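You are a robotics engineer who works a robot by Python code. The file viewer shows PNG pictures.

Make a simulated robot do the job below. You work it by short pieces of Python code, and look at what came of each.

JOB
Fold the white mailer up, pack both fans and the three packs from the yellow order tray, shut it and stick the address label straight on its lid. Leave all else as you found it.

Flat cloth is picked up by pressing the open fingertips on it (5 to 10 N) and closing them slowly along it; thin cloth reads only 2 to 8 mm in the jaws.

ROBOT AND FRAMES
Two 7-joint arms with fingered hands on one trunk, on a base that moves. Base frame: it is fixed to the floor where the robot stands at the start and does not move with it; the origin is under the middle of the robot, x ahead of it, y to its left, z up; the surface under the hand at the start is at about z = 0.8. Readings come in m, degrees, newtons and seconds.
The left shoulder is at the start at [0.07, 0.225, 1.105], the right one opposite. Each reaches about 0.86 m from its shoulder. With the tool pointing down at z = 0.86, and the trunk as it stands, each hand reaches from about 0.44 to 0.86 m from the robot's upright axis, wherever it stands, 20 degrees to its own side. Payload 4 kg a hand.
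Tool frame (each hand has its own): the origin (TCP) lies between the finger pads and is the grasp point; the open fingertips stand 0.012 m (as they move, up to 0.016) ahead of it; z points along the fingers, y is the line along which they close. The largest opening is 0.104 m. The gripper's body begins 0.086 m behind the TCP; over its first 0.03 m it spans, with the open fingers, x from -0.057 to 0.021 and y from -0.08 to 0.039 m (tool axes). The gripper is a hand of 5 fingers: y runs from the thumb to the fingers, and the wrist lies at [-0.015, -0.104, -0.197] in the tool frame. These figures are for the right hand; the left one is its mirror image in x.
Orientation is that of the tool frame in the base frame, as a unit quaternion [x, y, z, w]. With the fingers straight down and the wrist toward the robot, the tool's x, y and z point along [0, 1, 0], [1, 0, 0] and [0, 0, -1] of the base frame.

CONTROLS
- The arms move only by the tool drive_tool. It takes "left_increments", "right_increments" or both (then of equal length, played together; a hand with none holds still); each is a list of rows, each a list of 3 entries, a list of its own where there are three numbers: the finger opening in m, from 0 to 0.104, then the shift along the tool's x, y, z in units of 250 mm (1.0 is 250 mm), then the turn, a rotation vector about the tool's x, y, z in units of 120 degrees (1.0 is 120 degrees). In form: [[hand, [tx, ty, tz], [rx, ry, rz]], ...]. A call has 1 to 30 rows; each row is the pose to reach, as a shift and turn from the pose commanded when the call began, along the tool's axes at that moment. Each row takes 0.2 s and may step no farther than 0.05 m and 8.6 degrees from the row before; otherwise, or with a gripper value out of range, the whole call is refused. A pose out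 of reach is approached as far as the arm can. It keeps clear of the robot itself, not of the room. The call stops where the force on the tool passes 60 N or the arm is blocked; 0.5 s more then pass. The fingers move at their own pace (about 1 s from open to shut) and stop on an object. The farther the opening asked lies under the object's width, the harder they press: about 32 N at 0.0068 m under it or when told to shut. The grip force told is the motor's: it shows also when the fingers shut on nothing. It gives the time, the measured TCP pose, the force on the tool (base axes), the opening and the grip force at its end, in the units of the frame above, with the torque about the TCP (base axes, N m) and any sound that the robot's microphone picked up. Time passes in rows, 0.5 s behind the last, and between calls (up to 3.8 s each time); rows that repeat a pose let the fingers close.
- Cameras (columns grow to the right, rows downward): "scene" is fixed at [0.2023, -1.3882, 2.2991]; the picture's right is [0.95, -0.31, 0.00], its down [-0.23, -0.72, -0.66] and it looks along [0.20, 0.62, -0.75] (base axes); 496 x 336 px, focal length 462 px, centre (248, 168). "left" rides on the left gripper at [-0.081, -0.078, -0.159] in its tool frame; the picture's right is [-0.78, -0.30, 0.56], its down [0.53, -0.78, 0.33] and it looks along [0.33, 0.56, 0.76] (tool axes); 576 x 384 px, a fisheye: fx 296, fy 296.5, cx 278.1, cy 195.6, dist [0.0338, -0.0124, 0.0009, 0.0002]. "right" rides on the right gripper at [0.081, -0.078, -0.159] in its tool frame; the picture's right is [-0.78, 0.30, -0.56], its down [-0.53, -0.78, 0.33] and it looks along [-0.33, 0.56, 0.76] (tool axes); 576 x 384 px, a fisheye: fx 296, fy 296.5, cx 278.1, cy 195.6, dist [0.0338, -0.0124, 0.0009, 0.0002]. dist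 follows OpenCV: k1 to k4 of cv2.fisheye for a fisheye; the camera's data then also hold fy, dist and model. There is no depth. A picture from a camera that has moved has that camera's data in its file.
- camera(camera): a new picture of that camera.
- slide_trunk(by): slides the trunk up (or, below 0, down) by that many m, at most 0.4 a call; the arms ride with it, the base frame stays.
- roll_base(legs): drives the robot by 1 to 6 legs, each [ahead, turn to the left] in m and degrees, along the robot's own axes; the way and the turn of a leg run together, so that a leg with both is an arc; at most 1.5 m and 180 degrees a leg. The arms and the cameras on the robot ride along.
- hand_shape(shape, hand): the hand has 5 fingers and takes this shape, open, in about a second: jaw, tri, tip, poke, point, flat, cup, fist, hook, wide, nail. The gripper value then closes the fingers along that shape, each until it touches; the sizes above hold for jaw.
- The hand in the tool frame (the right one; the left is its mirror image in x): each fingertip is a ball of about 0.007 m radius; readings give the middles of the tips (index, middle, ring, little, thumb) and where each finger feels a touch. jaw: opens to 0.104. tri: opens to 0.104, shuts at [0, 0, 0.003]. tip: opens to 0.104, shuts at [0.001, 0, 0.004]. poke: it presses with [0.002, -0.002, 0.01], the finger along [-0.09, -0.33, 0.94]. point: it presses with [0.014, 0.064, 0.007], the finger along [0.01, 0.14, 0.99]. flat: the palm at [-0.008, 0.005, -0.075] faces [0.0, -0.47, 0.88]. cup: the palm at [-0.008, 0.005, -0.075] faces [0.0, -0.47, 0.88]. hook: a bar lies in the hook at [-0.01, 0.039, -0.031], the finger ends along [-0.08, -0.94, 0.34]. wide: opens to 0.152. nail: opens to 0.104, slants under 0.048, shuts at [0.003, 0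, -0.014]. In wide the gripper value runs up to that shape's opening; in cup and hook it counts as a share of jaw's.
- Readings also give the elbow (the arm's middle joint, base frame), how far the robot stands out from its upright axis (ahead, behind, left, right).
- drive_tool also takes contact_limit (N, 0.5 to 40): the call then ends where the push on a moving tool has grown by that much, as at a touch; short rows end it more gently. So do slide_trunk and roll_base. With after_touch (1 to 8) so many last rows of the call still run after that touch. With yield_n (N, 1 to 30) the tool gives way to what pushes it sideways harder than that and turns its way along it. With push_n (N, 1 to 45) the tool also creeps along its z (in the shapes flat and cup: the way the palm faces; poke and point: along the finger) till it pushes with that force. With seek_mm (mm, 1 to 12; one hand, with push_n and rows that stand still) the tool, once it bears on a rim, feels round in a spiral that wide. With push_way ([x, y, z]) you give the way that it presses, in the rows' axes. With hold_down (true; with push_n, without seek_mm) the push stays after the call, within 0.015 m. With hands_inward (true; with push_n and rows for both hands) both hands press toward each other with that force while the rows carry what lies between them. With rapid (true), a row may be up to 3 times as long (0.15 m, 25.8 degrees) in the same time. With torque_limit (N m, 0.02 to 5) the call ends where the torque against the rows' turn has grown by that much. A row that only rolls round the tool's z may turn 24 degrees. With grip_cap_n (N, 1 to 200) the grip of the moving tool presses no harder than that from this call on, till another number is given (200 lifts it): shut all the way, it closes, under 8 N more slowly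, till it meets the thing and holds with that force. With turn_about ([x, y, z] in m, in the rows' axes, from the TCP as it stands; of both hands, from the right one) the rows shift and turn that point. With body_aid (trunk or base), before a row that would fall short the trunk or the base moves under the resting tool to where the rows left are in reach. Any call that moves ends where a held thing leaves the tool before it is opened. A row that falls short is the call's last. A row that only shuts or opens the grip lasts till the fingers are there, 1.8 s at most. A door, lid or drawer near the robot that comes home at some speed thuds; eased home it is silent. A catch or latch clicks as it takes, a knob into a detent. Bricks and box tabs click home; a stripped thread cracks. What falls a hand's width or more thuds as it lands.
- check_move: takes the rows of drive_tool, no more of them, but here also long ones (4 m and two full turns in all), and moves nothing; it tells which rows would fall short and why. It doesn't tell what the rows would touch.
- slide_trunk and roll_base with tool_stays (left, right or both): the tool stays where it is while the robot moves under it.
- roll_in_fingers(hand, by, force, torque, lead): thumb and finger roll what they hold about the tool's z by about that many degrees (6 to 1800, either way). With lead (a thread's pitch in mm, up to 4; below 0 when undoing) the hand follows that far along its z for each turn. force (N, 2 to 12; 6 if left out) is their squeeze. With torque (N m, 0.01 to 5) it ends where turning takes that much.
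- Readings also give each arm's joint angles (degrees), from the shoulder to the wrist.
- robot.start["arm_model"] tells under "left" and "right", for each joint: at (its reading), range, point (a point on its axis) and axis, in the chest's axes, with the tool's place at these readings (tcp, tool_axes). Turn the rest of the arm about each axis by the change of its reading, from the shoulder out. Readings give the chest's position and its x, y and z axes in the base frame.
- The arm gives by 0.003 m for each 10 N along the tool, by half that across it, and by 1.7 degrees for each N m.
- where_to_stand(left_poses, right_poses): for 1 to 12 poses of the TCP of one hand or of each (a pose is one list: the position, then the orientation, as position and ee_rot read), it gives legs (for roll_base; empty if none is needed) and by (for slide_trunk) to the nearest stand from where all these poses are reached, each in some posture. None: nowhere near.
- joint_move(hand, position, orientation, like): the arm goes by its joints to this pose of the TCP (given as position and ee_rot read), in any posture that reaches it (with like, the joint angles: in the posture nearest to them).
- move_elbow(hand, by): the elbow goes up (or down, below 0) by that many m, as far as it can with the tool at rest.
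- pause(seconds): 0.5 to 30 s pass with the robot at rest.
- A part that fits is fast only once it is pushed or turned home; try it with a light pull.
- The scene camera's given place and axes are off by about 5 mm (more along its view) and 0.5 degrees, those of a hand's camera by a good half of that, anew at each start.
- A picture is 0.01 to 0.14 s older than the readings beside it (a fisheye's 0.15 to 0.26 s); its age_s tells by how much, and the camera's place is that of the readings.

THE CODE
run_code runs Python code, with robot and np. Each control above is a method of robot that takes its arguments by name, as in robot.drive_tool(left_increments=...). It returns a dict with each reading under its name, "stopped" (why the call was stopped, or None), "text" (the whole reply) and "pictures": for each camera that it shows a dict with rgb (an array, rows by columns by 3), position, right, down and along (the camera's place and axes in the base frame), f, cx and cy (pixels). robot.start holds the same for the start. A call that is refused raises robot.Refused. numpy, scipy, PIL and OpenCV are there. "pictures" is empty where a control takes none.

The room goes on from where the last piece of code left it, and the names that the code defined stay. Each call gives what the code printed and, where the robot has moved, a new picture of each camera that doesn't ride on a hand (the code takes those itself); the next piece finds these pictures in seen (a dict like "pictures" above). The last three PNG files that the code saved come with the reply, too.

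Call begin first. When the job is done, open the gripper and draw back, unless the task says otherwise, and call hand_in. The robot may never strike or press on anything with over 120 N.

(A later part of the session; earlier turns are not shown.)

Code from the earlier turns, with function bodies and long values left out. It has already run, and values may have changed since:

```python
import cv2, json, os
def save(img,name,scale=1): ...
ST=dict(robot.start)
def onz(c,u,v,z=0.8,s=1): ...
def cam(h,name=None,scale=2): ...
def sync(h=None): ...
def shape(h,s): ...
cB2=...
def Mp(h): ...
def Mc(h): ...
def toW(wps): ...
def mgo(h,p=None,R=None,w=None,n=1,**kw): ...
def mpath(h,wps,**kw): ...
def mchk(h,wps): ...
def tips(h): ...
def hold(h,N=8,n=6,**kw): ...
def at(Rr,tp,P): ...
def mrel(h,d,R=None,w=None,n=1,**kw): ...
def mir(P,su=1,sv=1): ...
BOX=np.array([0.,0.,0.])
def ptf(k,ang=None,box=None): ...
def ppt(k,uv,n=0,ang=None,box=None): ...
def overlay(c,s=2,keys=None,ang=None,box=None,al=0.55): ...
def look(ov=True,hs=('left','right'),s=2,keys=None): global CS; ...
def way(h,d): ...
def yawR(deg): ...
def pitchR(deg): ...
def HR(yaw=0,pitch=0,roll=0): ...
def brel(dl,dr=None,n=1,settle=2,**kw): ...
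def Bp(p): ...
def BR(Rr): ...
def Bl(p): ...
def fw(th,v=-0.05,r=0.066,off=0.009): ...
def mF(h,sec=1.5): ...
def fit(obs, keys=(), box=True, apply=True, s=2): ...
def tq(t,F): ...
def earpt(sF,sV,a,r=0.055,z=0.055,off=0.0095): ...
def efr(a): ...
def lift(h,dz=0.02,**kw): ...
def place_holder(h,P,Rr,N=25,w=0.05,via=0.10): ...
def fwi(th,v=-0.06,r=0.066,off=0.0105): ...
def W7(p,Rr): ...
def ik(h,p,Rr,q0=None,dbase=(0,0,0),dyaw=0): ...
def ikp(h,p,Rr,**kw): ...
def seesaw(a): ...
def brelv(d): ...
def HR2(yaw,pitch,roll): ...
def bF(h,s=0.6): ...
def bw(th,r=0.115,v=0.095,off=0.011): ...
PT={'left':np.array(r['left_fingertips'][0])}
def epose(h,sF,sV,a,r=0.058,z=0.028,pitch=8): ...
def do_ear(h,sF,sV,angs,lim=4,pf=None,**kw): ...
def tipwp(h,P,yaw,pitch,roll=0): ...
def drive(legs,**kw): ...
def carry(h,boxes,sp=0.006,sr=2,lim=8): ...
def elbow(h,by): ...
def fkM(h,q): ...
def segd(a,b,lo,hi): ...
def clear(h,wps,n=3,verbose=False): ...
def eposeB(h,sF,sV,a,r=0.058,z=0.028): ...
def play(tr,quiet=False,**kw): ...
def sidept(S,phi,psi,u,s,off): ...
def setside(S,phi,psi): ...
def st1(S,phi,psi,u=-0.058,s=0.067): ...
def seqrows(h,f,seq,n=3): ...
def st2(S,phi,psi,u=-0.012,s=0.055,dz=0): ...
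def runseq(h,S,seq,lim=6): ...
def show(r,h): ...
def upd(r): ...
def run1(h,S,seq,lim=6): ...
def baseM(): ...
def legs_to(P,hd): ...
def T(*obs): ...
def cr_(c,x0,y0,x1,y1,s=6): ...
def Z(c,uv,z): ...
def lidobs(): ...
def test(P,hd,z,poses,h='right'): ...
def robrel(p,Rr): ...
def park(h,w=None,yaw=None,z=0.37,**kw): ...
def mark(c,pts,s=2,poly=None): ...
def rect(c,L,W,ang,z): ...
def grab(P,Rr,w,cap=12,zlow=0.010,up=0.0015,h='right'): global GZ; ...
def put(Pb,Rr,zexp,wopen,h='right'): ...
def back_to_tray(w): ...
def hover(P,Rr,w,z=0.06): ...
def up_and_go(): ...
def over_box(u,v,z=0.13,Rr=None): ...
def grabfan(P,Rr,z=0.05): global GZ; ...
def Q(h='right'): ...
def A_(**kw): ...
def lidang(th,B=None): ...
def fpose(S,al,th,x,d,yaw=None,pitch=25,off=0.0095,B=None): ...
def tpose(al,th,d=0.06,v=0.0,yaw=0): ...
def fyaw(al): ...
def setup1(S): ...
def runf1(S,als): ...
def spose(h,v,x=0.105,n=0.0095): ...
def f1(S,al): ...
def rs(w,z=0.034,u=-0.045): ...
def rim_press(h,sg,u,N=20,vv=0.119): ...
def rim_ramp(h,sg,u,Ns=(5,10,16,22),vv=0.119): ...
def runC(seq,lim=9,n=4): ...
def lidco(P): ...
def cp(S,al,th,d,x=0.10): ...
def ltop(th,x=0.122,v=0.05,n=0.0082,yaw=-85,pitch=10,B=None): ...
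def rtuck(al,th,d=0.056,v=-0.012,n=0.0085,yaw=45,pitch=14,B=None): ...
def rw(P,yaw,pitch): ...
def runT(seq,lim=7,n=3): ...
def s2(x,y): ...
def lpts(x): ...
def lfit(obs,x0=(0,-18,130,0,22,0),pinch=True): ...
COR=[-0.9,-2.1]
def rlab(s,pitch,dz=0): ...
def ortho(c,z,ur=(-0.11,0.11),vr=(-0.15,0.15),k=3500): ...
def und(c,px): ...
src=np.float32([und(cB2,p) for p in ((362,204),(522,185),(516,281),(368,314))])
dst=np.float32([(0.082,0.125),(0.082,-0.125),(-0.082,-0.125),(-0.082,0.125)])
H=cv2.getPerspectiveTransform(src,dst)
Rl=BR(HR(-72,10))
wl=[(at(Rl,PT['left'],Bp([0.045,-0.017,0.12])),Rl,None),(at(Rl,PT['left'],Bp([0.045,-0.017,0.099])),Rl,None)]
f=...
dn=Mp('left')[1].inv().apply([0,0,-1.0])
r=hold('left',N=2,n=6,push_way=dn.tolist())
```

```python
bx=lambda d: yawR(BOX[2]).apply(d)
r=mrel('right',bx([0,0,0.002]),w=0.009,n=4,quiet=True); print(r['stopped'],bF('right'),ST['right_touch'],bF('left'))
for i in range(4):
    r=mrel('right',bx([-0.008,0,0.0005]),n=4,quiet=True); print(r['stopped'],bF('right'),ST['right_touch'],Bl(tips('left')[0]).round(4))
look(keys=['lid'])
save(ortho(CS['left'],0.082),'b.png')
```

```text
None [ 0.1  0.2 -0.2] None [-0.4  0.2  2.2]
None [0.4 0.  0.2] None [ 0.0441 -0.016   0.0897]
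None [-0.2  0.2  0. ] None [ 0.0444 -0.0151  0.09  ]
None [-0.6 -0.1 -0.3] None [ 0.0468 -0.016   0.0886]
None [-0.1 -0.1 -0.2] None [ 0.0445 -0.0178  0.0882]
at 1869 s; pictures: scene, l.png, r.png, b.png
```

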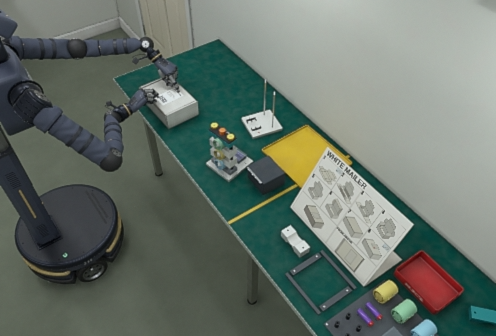

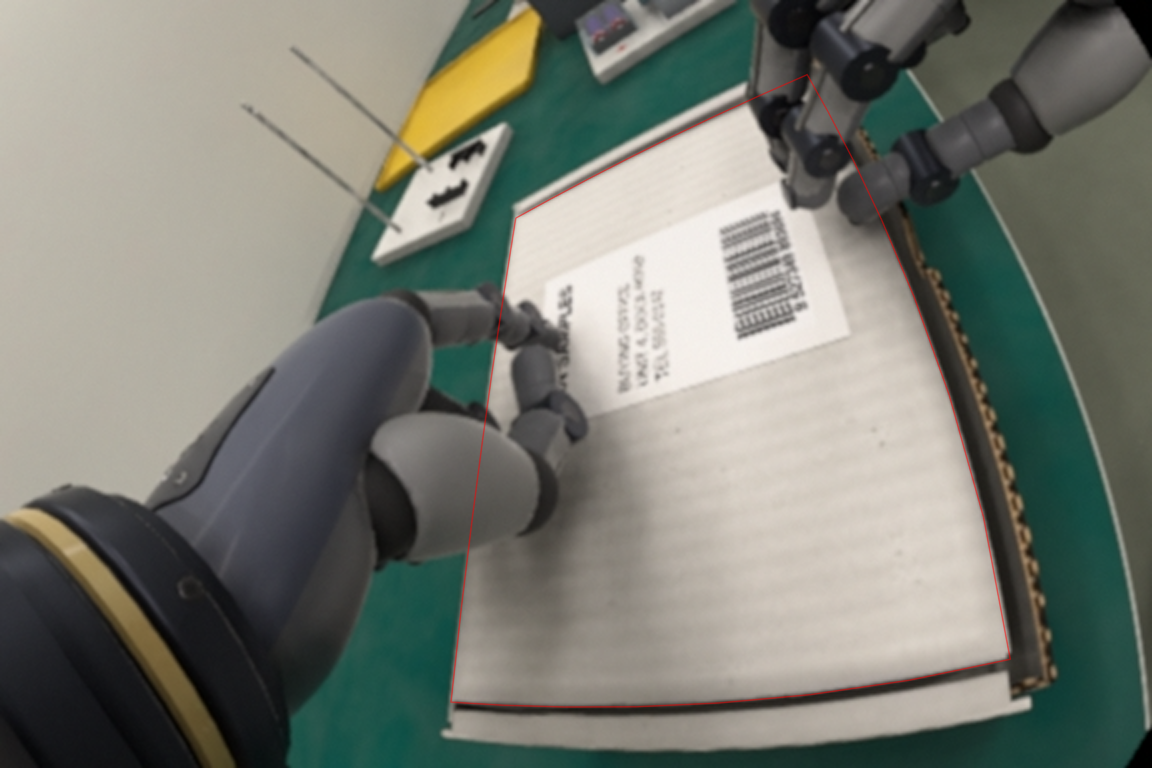

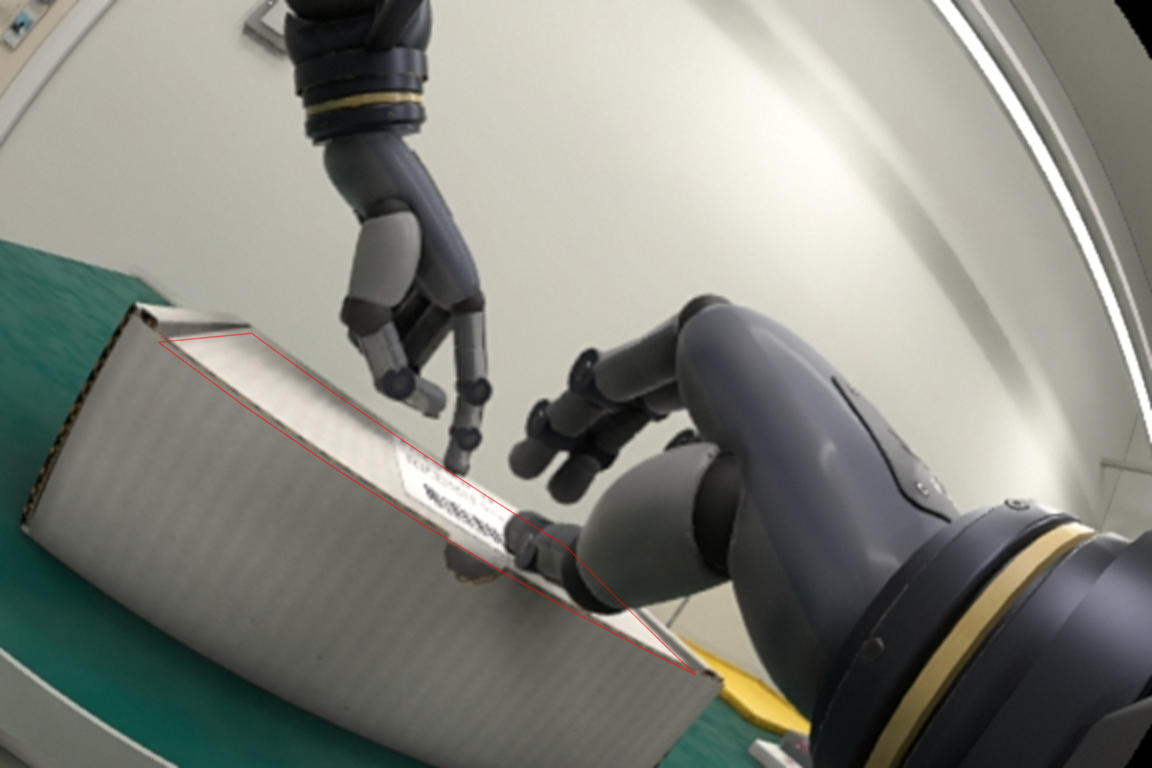

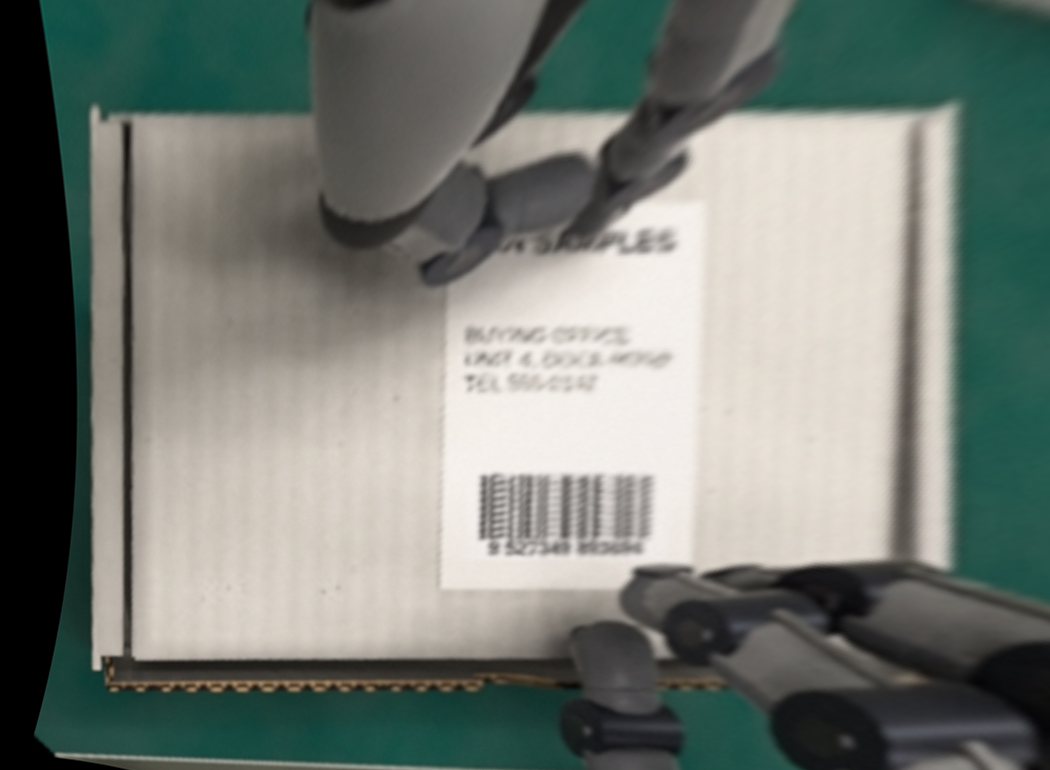

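```python
w=[(Mc('right')[0]+bx([-0.03,0,0.015]),None,None),(Bp([-0.15,-0.06,0.19]),BR(HR(10,45)),0.04)]
if mchk('right',w): r=mpath('right',w,sp=0.02,sr=5,quiet=True); print(r['stopped'],Q('right'))
sync('left')
Rl=BR(HR(-72,10))
def lp(u,v,z): return at(Rl,PT['left'],Bp([u,v,z])),Rl,None
def press(u,v,N=7,hold_s=1.5):
    cur=Bl(Mc('left')[0]+Mc('left')[1].apply(PT['left']))
    w=[lp(cur[0],cur[1],0.1),lp(u,v,0.1),lp(u,v,0.091)]
    if not mchk('left',w+[lp(u,v,0.08)]): return
    r=mpath('left',w[:2],sp=0.012,quiet=True)
    r=mpath('left',w[2:],sp=0.004,quiet=True,contact_limit=3)
    for i in range(10):
        f=bF('left',0.5)
        if f[2]>N-0.8 or Bl(tips('left')[0])[2]<0.082: break
        r=mrel('left',[0,0,-(0.002 if f[2]<N-3 else 0.001)],n=2,quiet=True,contact_limit=6)
    print((u,v),bF('left',hold_s),Bl(tips('left')[0]).round(4))
press(0.0,-0.016)
look(keys=['lid'])
```

```text
right every row is in reach
  dev right [-0.0045 -0.0007  0.0004] 0.2 deg
None [ 42  62 -72 139 -23 -62  86]
left every row is in reach
  dev left [0.0011 0.001  0.0038] 0.3 deg
  dev left [0.0006 0.0009 0.0046] 0.3 deg
(0.0, -0.016) [0.1 0.2 7.2] [ 0.0012 -0.0166  0.0867]
at 1883 s; pictures: scene, l.png, r.png
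```

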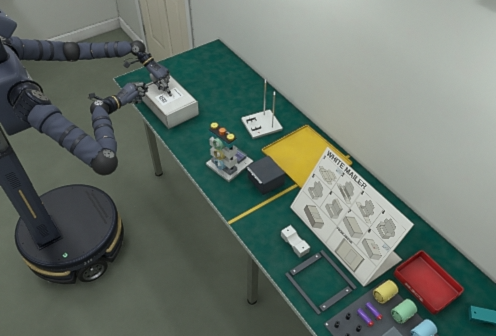

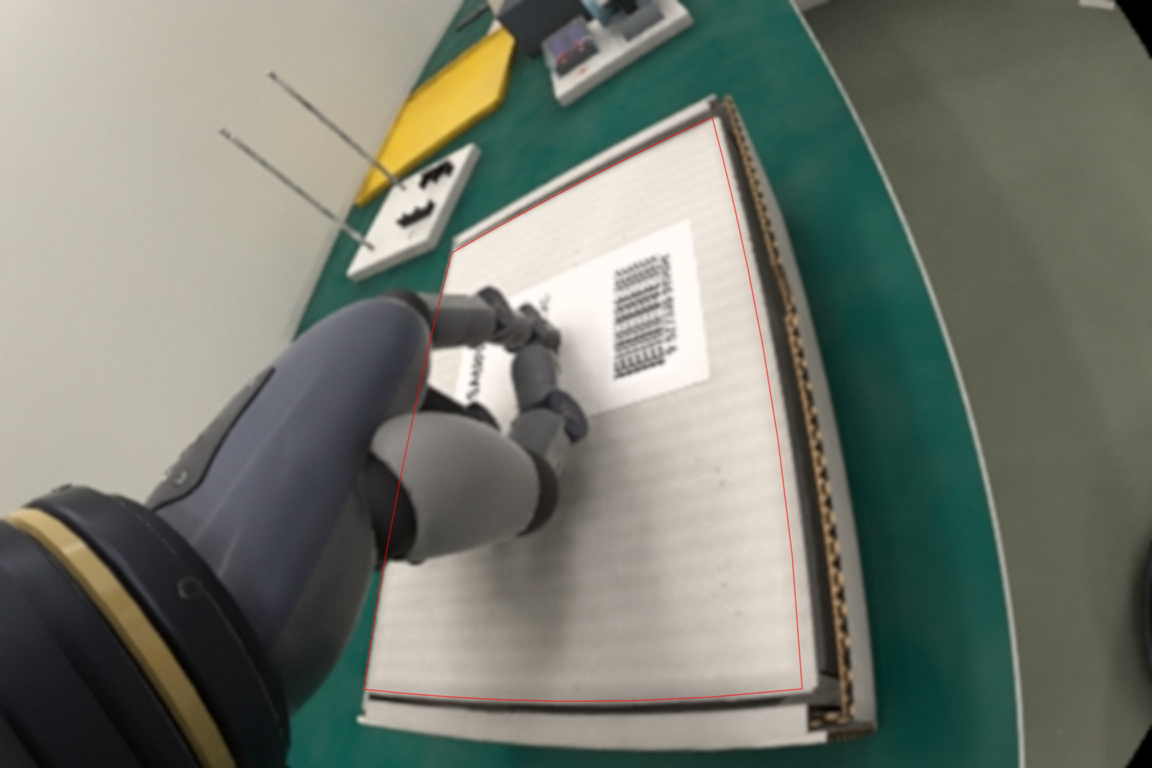

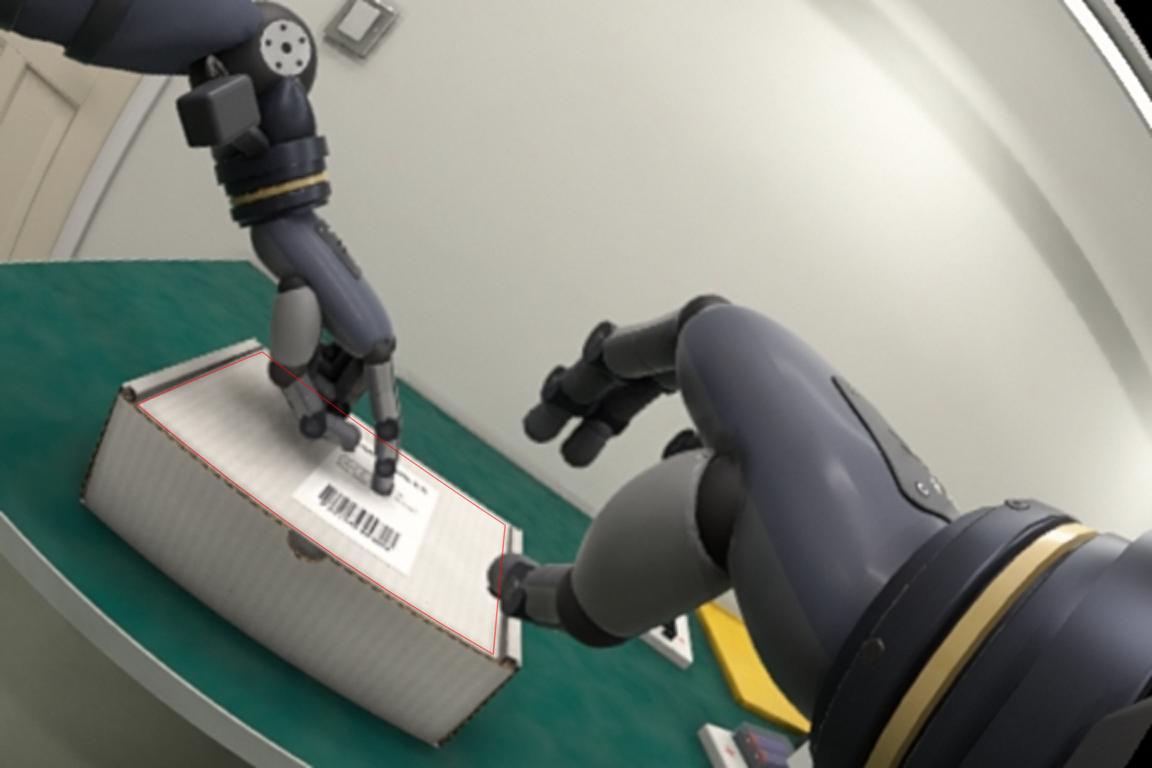

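```python
for u,v in ((0.042,0.008),(0.042,-0.016),(0.042,-0.041),(0.0,-0.041),(-0.045,-0.041),(-0.045,-0.016),(-0.045,0.008),(0.0,0.008)):
    press(u,v,N=7,hold_s=1.0)
press(-0.002,-0.016,N=10,hold_s=2.0)
cur=Bl(Mc('left')[0]+Mc('left')[1].apply(PT['left']))
mpath('left',[lp(cur[0],cur[1],0.11),lp(0.075,0.04,0.13)],sp=0.015,quiet=True)
upd(robot.pause(seconds=0.6))
look(keys=['lid'])
O1=ortho(CS['left'],0.0815); save(O1,'b.png')
```

```text
left every row is in reach
(0.042, 0.008) [-0.6  0.9  7.6] [0.043  0.0082 0.0878]
left every row is in reach
  dev left [ 0.0002 -0.0003  0.004 ] 0.2 deg
(0.042, -0.016) [ 0.5 -0.8  7. ] [ 0.0426 -0.0162  0.0887]
left every row is in reach
(0.042, -0.041) [-0.5  0.7  7.4] [ 0.0435 -0.0408  0.0872]
left every row is in reach
(0.0, -0.041) [0.1 0.3 6.7] [ 0.0001 -0.0409  0.0868]
left every row is in reach
(-0.045, -0.041) [-0.3  1.2  7.8] [-0.0446 -0.0433  0.0856]
left every row is in reach
(-0.045, -0.016) [-0.1  0.6  7. ] [-0.0456 -0.0167  0.086 ]
left every row is in reach
(-0.045, 0.008) [-0.1  1.5  6.2] [-0.0444  0.0065  0.0848]
left every row is in reach
  dev left [ 0.0008 -0.0013 -0.0037] 0.4 deg
(0.0, 0.008) [-0.3  0.7  6.3] [0.0005 0.0082 0.0858]
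left every row is in reach
(-0.002, -0.016) [-0.6  1.   9. ] [ 0.0001 -0.0174  0.0865]
at 1977 s; pictures: scene, l.png, r.png, b.png
```

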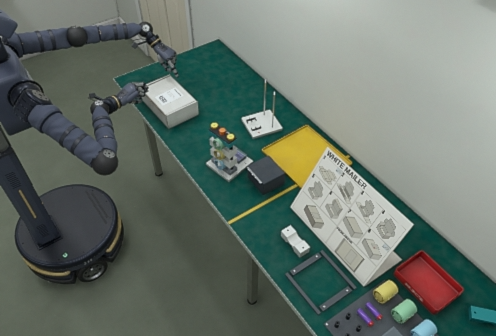

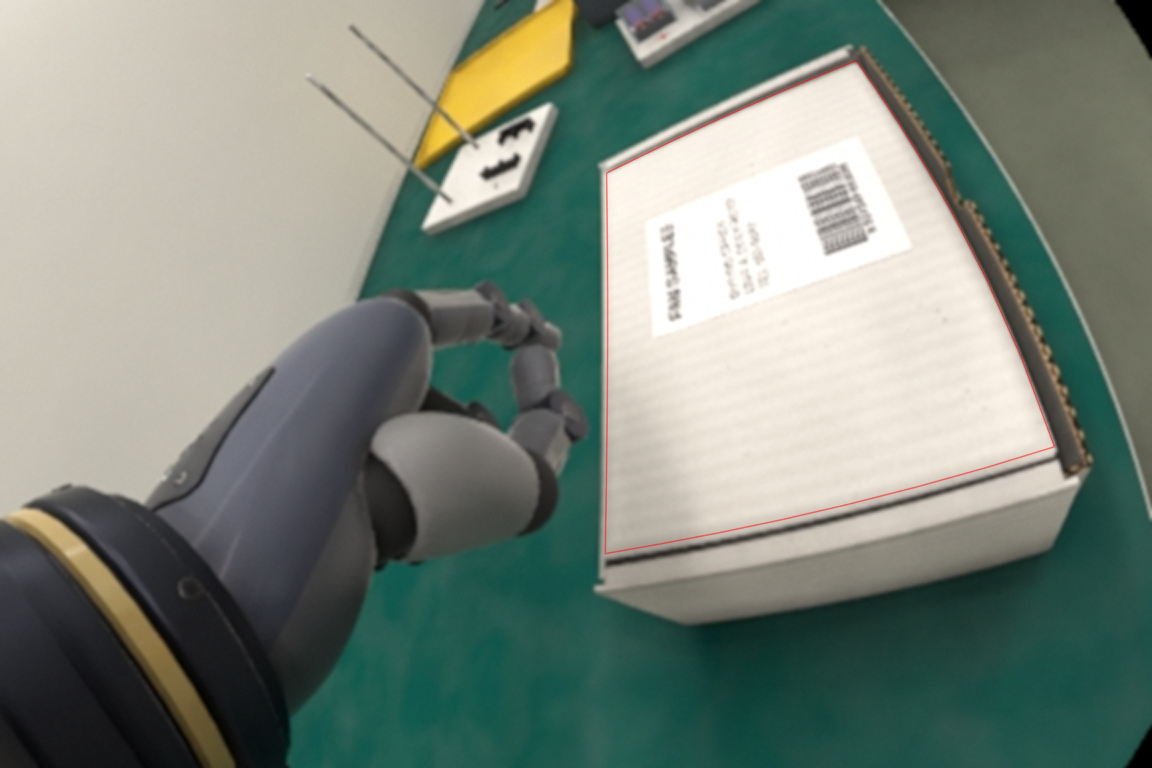

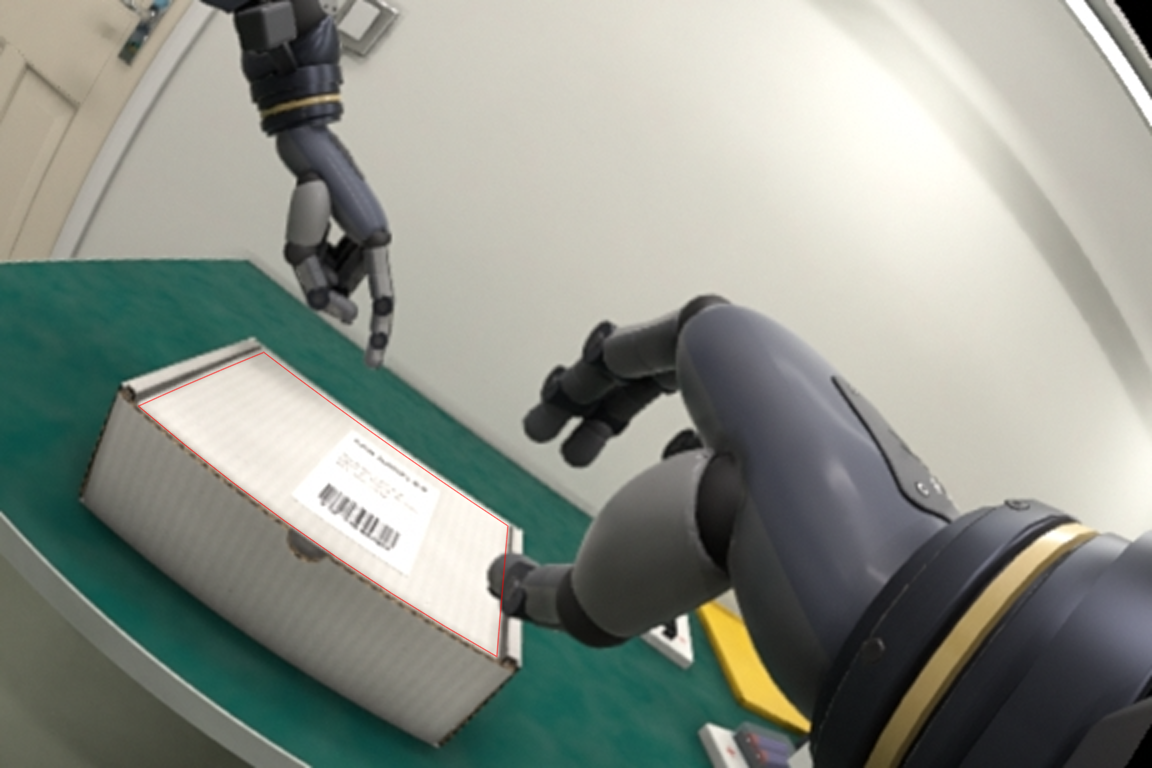

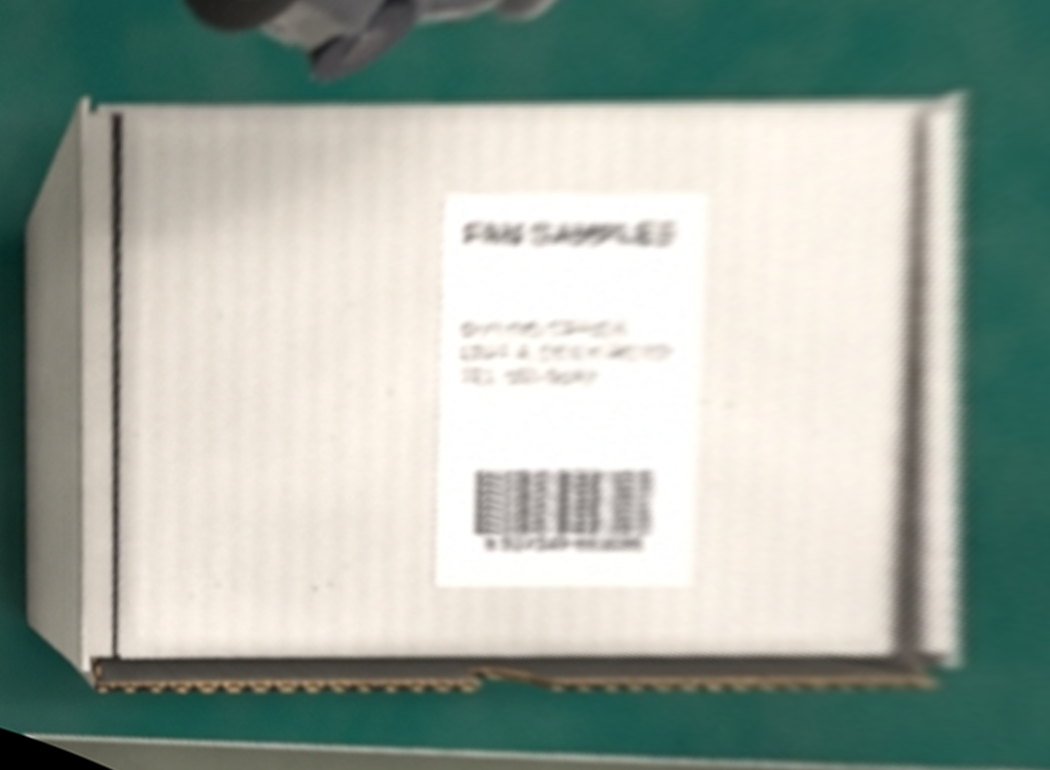

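```python
press(-0.02,-0.016,N=3.5,hold_s=0.6)
for i in range(3):
    r=mrel('left',bx([0.004,0,0.0001]),n=3,quiet=True,contact_limit=4); print(r['stopped'],bF('left'),Bl(tips('left')[0]).round(4))
cur=Bl(Mc('left')[0]+Mc('left')[1].apply(PT['left']))
mpath('left',[lp(cur[0],cur[1],0.11),lp(0.075,0.04,0.13)],sp=0.015,quiet=True)
upd(robot.pause(seconds=0.6))
look(keys=['lid'],hs=('left',))
O2=ortho(CS['left'],0.0815); save(O2,'b.png')
```

```text
left every row is in reach
(-0.02, -0.016) [-0.1  0.5  3.5] [-0.0196 -0.0161  0.086 ]
None [-2.5 -0.2  3.9] [-0.0178 -0.0174  0.0865]
None [-1.2 -0.2  2.6] [-0.0118 -0.0162  0.0879]
None [-2.6  0.3  4.1] [-0.0113 -0.0169  0.0867]
  dev left [ 0.0011  0.0013 -0.0042] 0.4 deg
at 1995 s; pictures: scene, l.png, b.png
```

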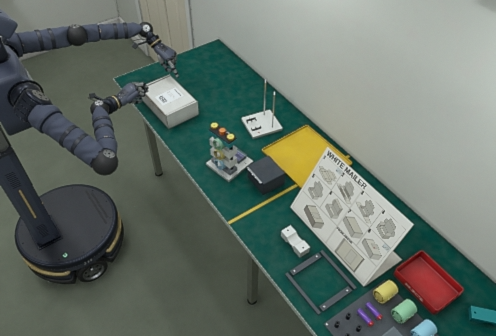

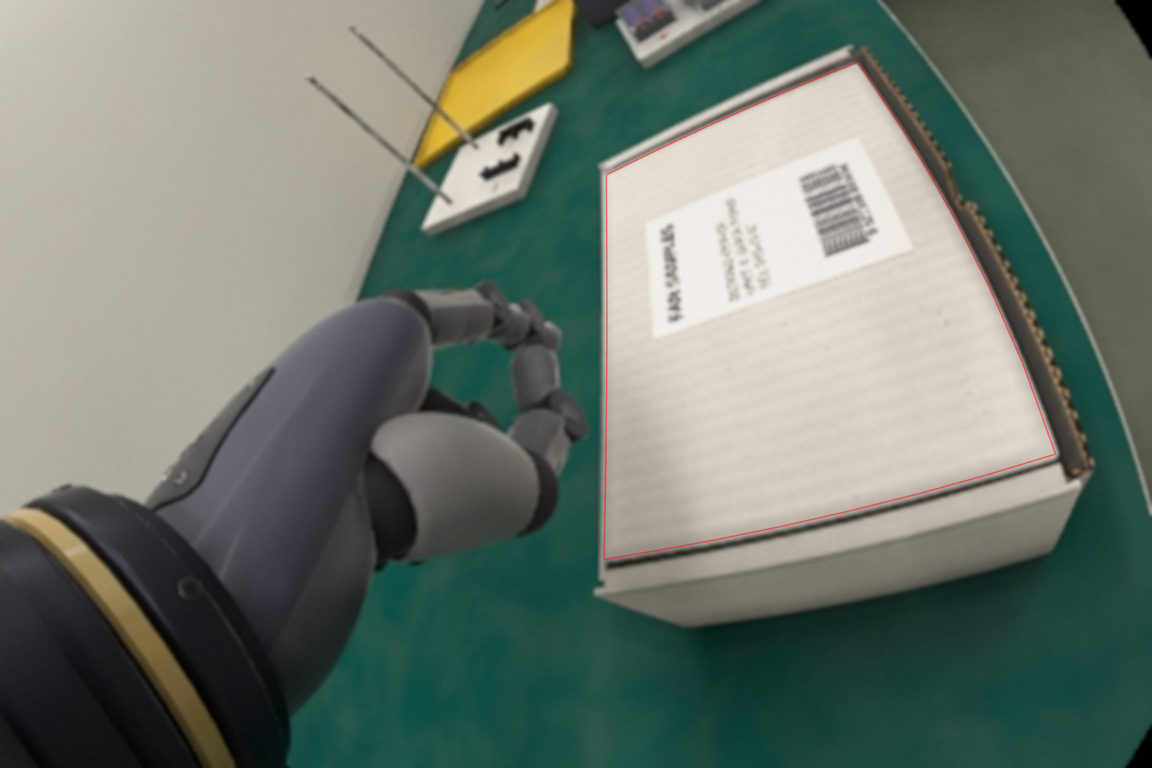

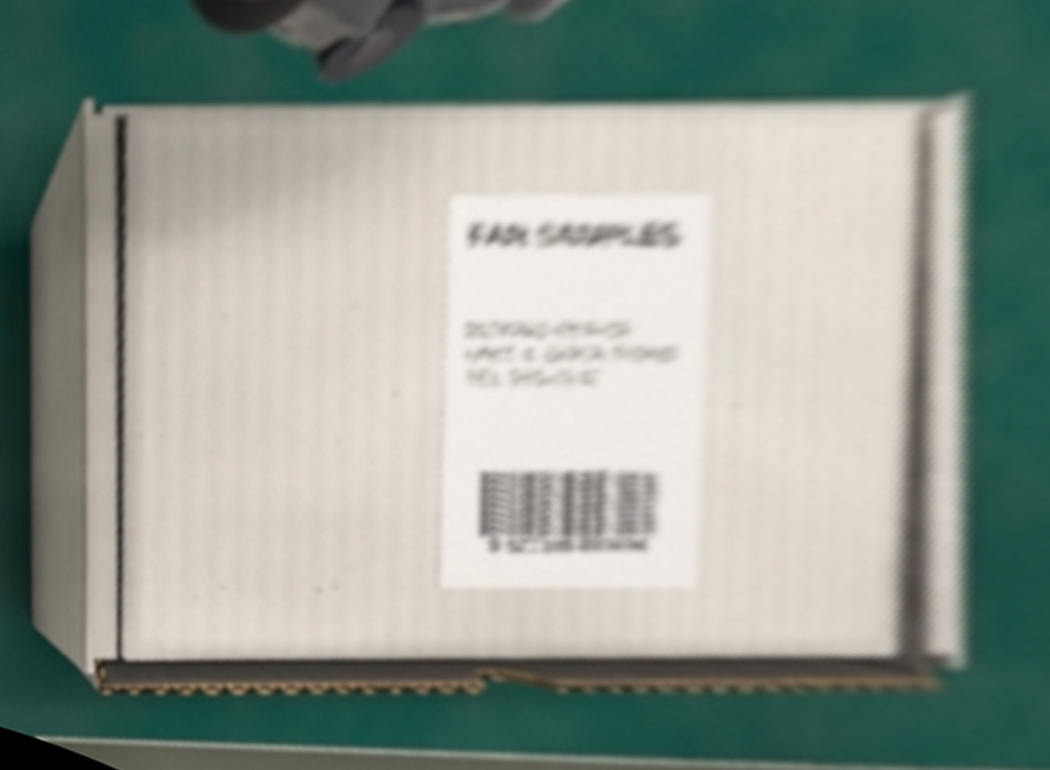

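```python
wl=[(Mc('left')[0]+[-0.02,0.03,0.06],None,None),(*robrel([0.50,0.15,0.26],HR(-50,10)),None)]
wr=[(*robrel([0.52,-0.27,0.24],HR(25,22)),0.09)]
if mchk('left',wl) and mchk('right',wr) and clear('right',wr)>0.03:
    mpath('left',wl,sp=0.03,sr=6,quiet=True); mpath('right',wr,sp=0.03,sr=6,quiet=True)
    shape('left','jaw'); shape('right','jaw')
    mgo('left',w=0.1,n=4,quiet=True); mgo('right',w=0.1,n=4,quiet=True)
upd(robot.pause(seconds=20))
look(ov=False)
s0=robot.start['pictures']['scene']['rgb']; s1=cam('scene')['rgb']
save(np.vstack([cv2.resize(s[30:336,100:496],None,fx=2.4,fy=2.4,interpolation=cv2.INTER_CUBIC) for s in (s0,s1)]),'s.png')
print(Mp('left')[0],Mp('right')[0],Q('left'),Q('right'))
```

```text
left every row is in reach
right every row is in reach
right clearance {'tower': (np.float64(0.22), array([-0.18, -0.1 ,  0.24])), 'rod1': (np.float64(0.458), array([-0.18, -0.1 ,  0.24])), 'rod2': (np.float64(0.467), array([-0.18, -0.1 ,  0.24])), 'board': (np.float64(0.596), array([-0.18, -0.1 ,  0.24])), 'printer': (np.float64(0.418), array([-0.18, -0.1 ,  0.24]))}
  dev right [-0.004   0.0009  0.001 ] 0.4 deg
left jaw [[-0.0057, 0.0584, 0.0029], [0.0104, 0.055, 0.005], [0.027, 0.0469, 0.0022], [0.0424, 0.0462, -0.0132], [-0.0005, -0.0559, 0.0027]] 0.0979
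right jaw [[0.0071, 0.0579, 0.0037], [-0.0114, 0.0599, 0.004], [-0.028, 0.0515, 0.0018], [-0.044, 0.0469, -0.0143], [0.0004, -0.059, 0.0026]] 0.0987
  dev right [-0.004   0.0007  0.001 ] 0.4 deg
[-0.209   0.3169  0.2596] [-0.1863 -0.0999  0.241 ] [ 114   61 -110  118   95  -40    8] [ 69  83 -69 126  62 -37  31]
at 2025 s; pictures: scene, l.png, r.png, s.png
```

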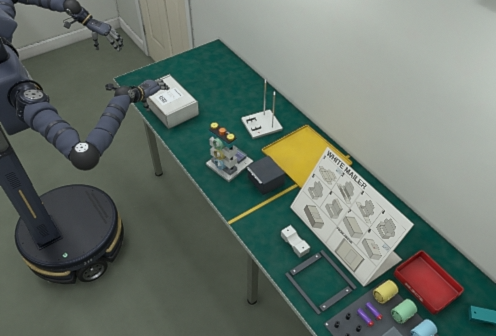

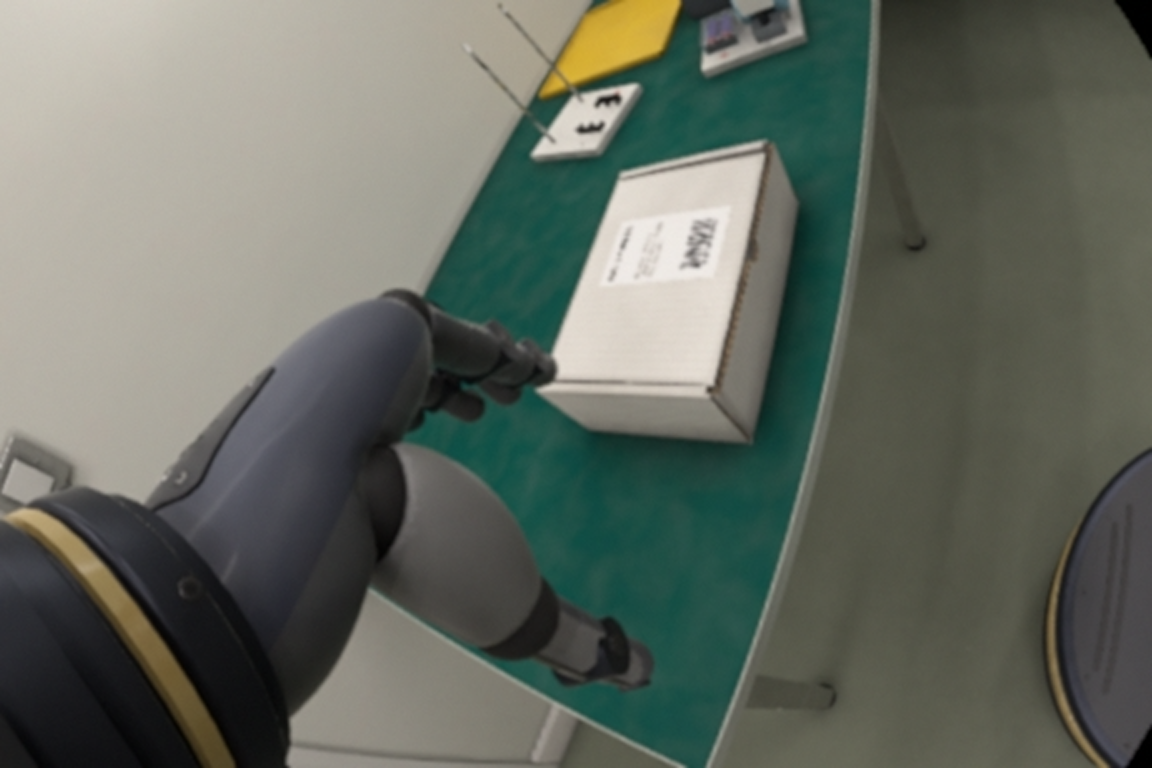

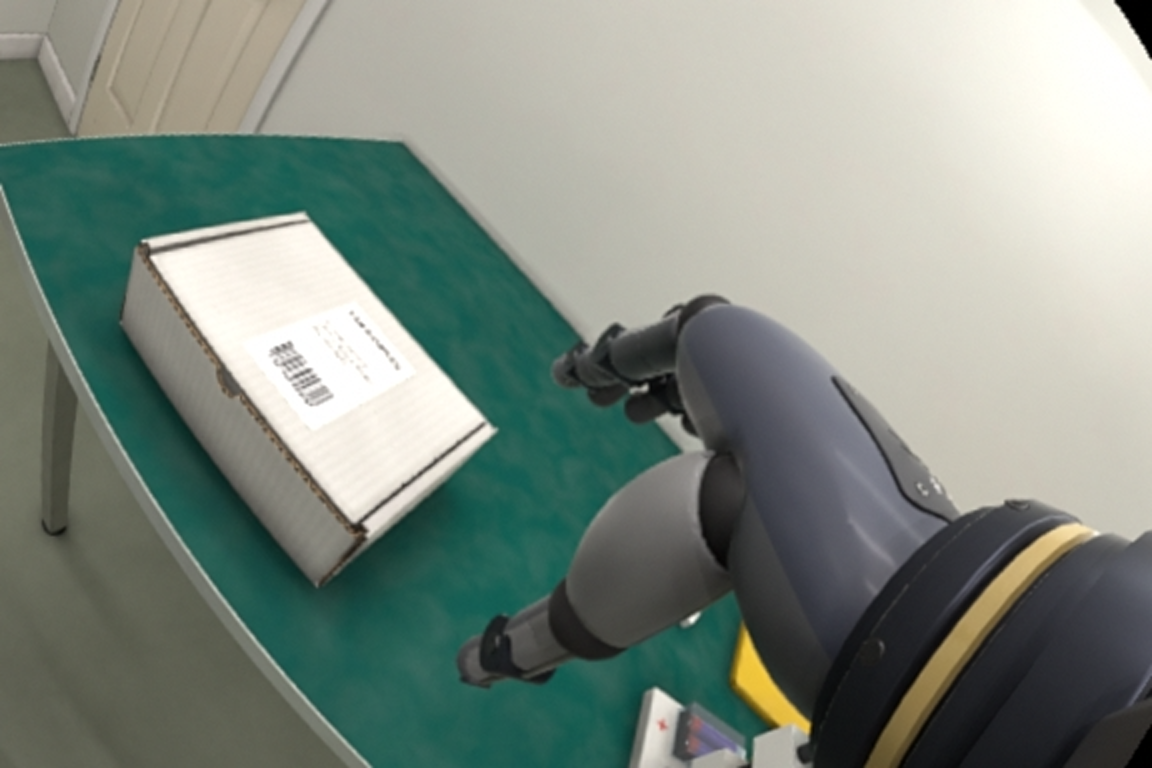

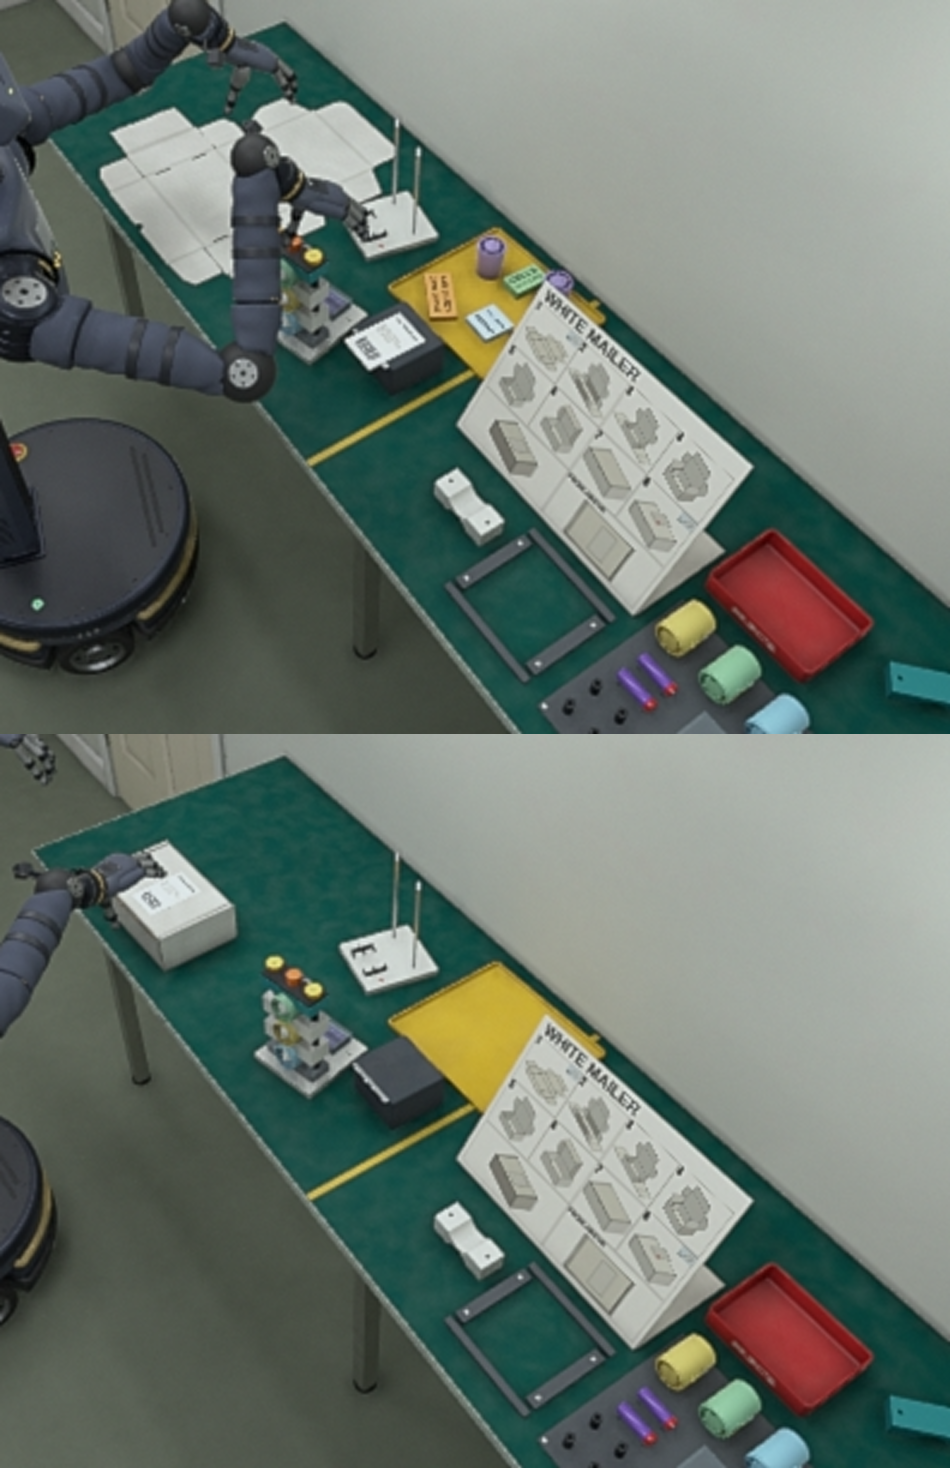

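```python
r=drive([[-0.12,0]])
upd(robot.pause(seconds=3))
look(ov=False,hs=('right',))
```

```text
t=2026.6 stopped=None
  left pM=[-0.3291  0.3144  0.2604] FM=[-0.2 -0.7 -0.7] MM=[-0.01 -0.04  0.02] w=0.0951 g=0.0 q=[ 114   61 -110  118   95  -39    7]
  right pM=[-0.3033 -0.1019  0.2422] FM=[-0.4  0.1  0. ] MM=[0.02 0.02 0.05] w=0.0954 g=0.0 q=[ 69  83 -69 126  62 -37  31]
base in M [-0.8283  0.1556] 1.7
at 2030 s; pictures: scene, r.png
```

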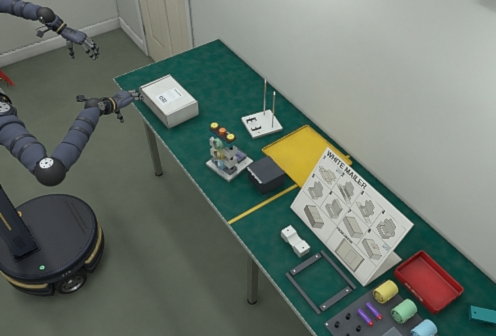

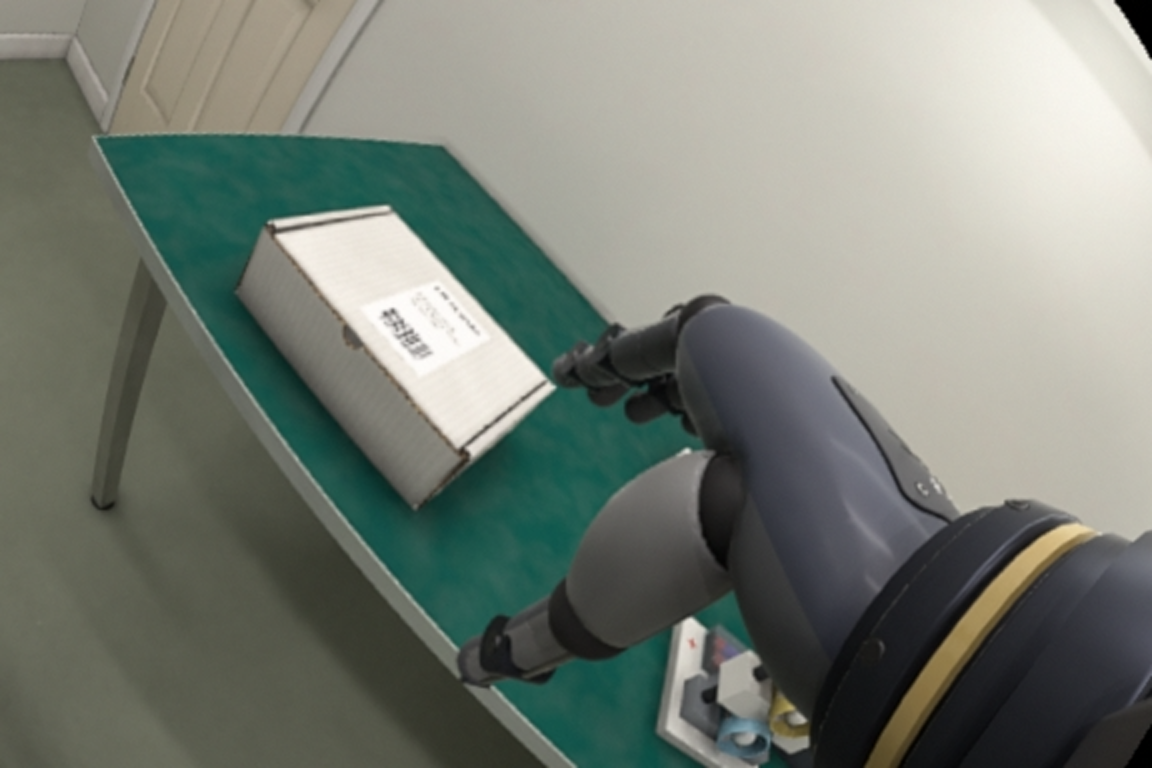

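Request:
hand_in()

```text
Handed in.
```

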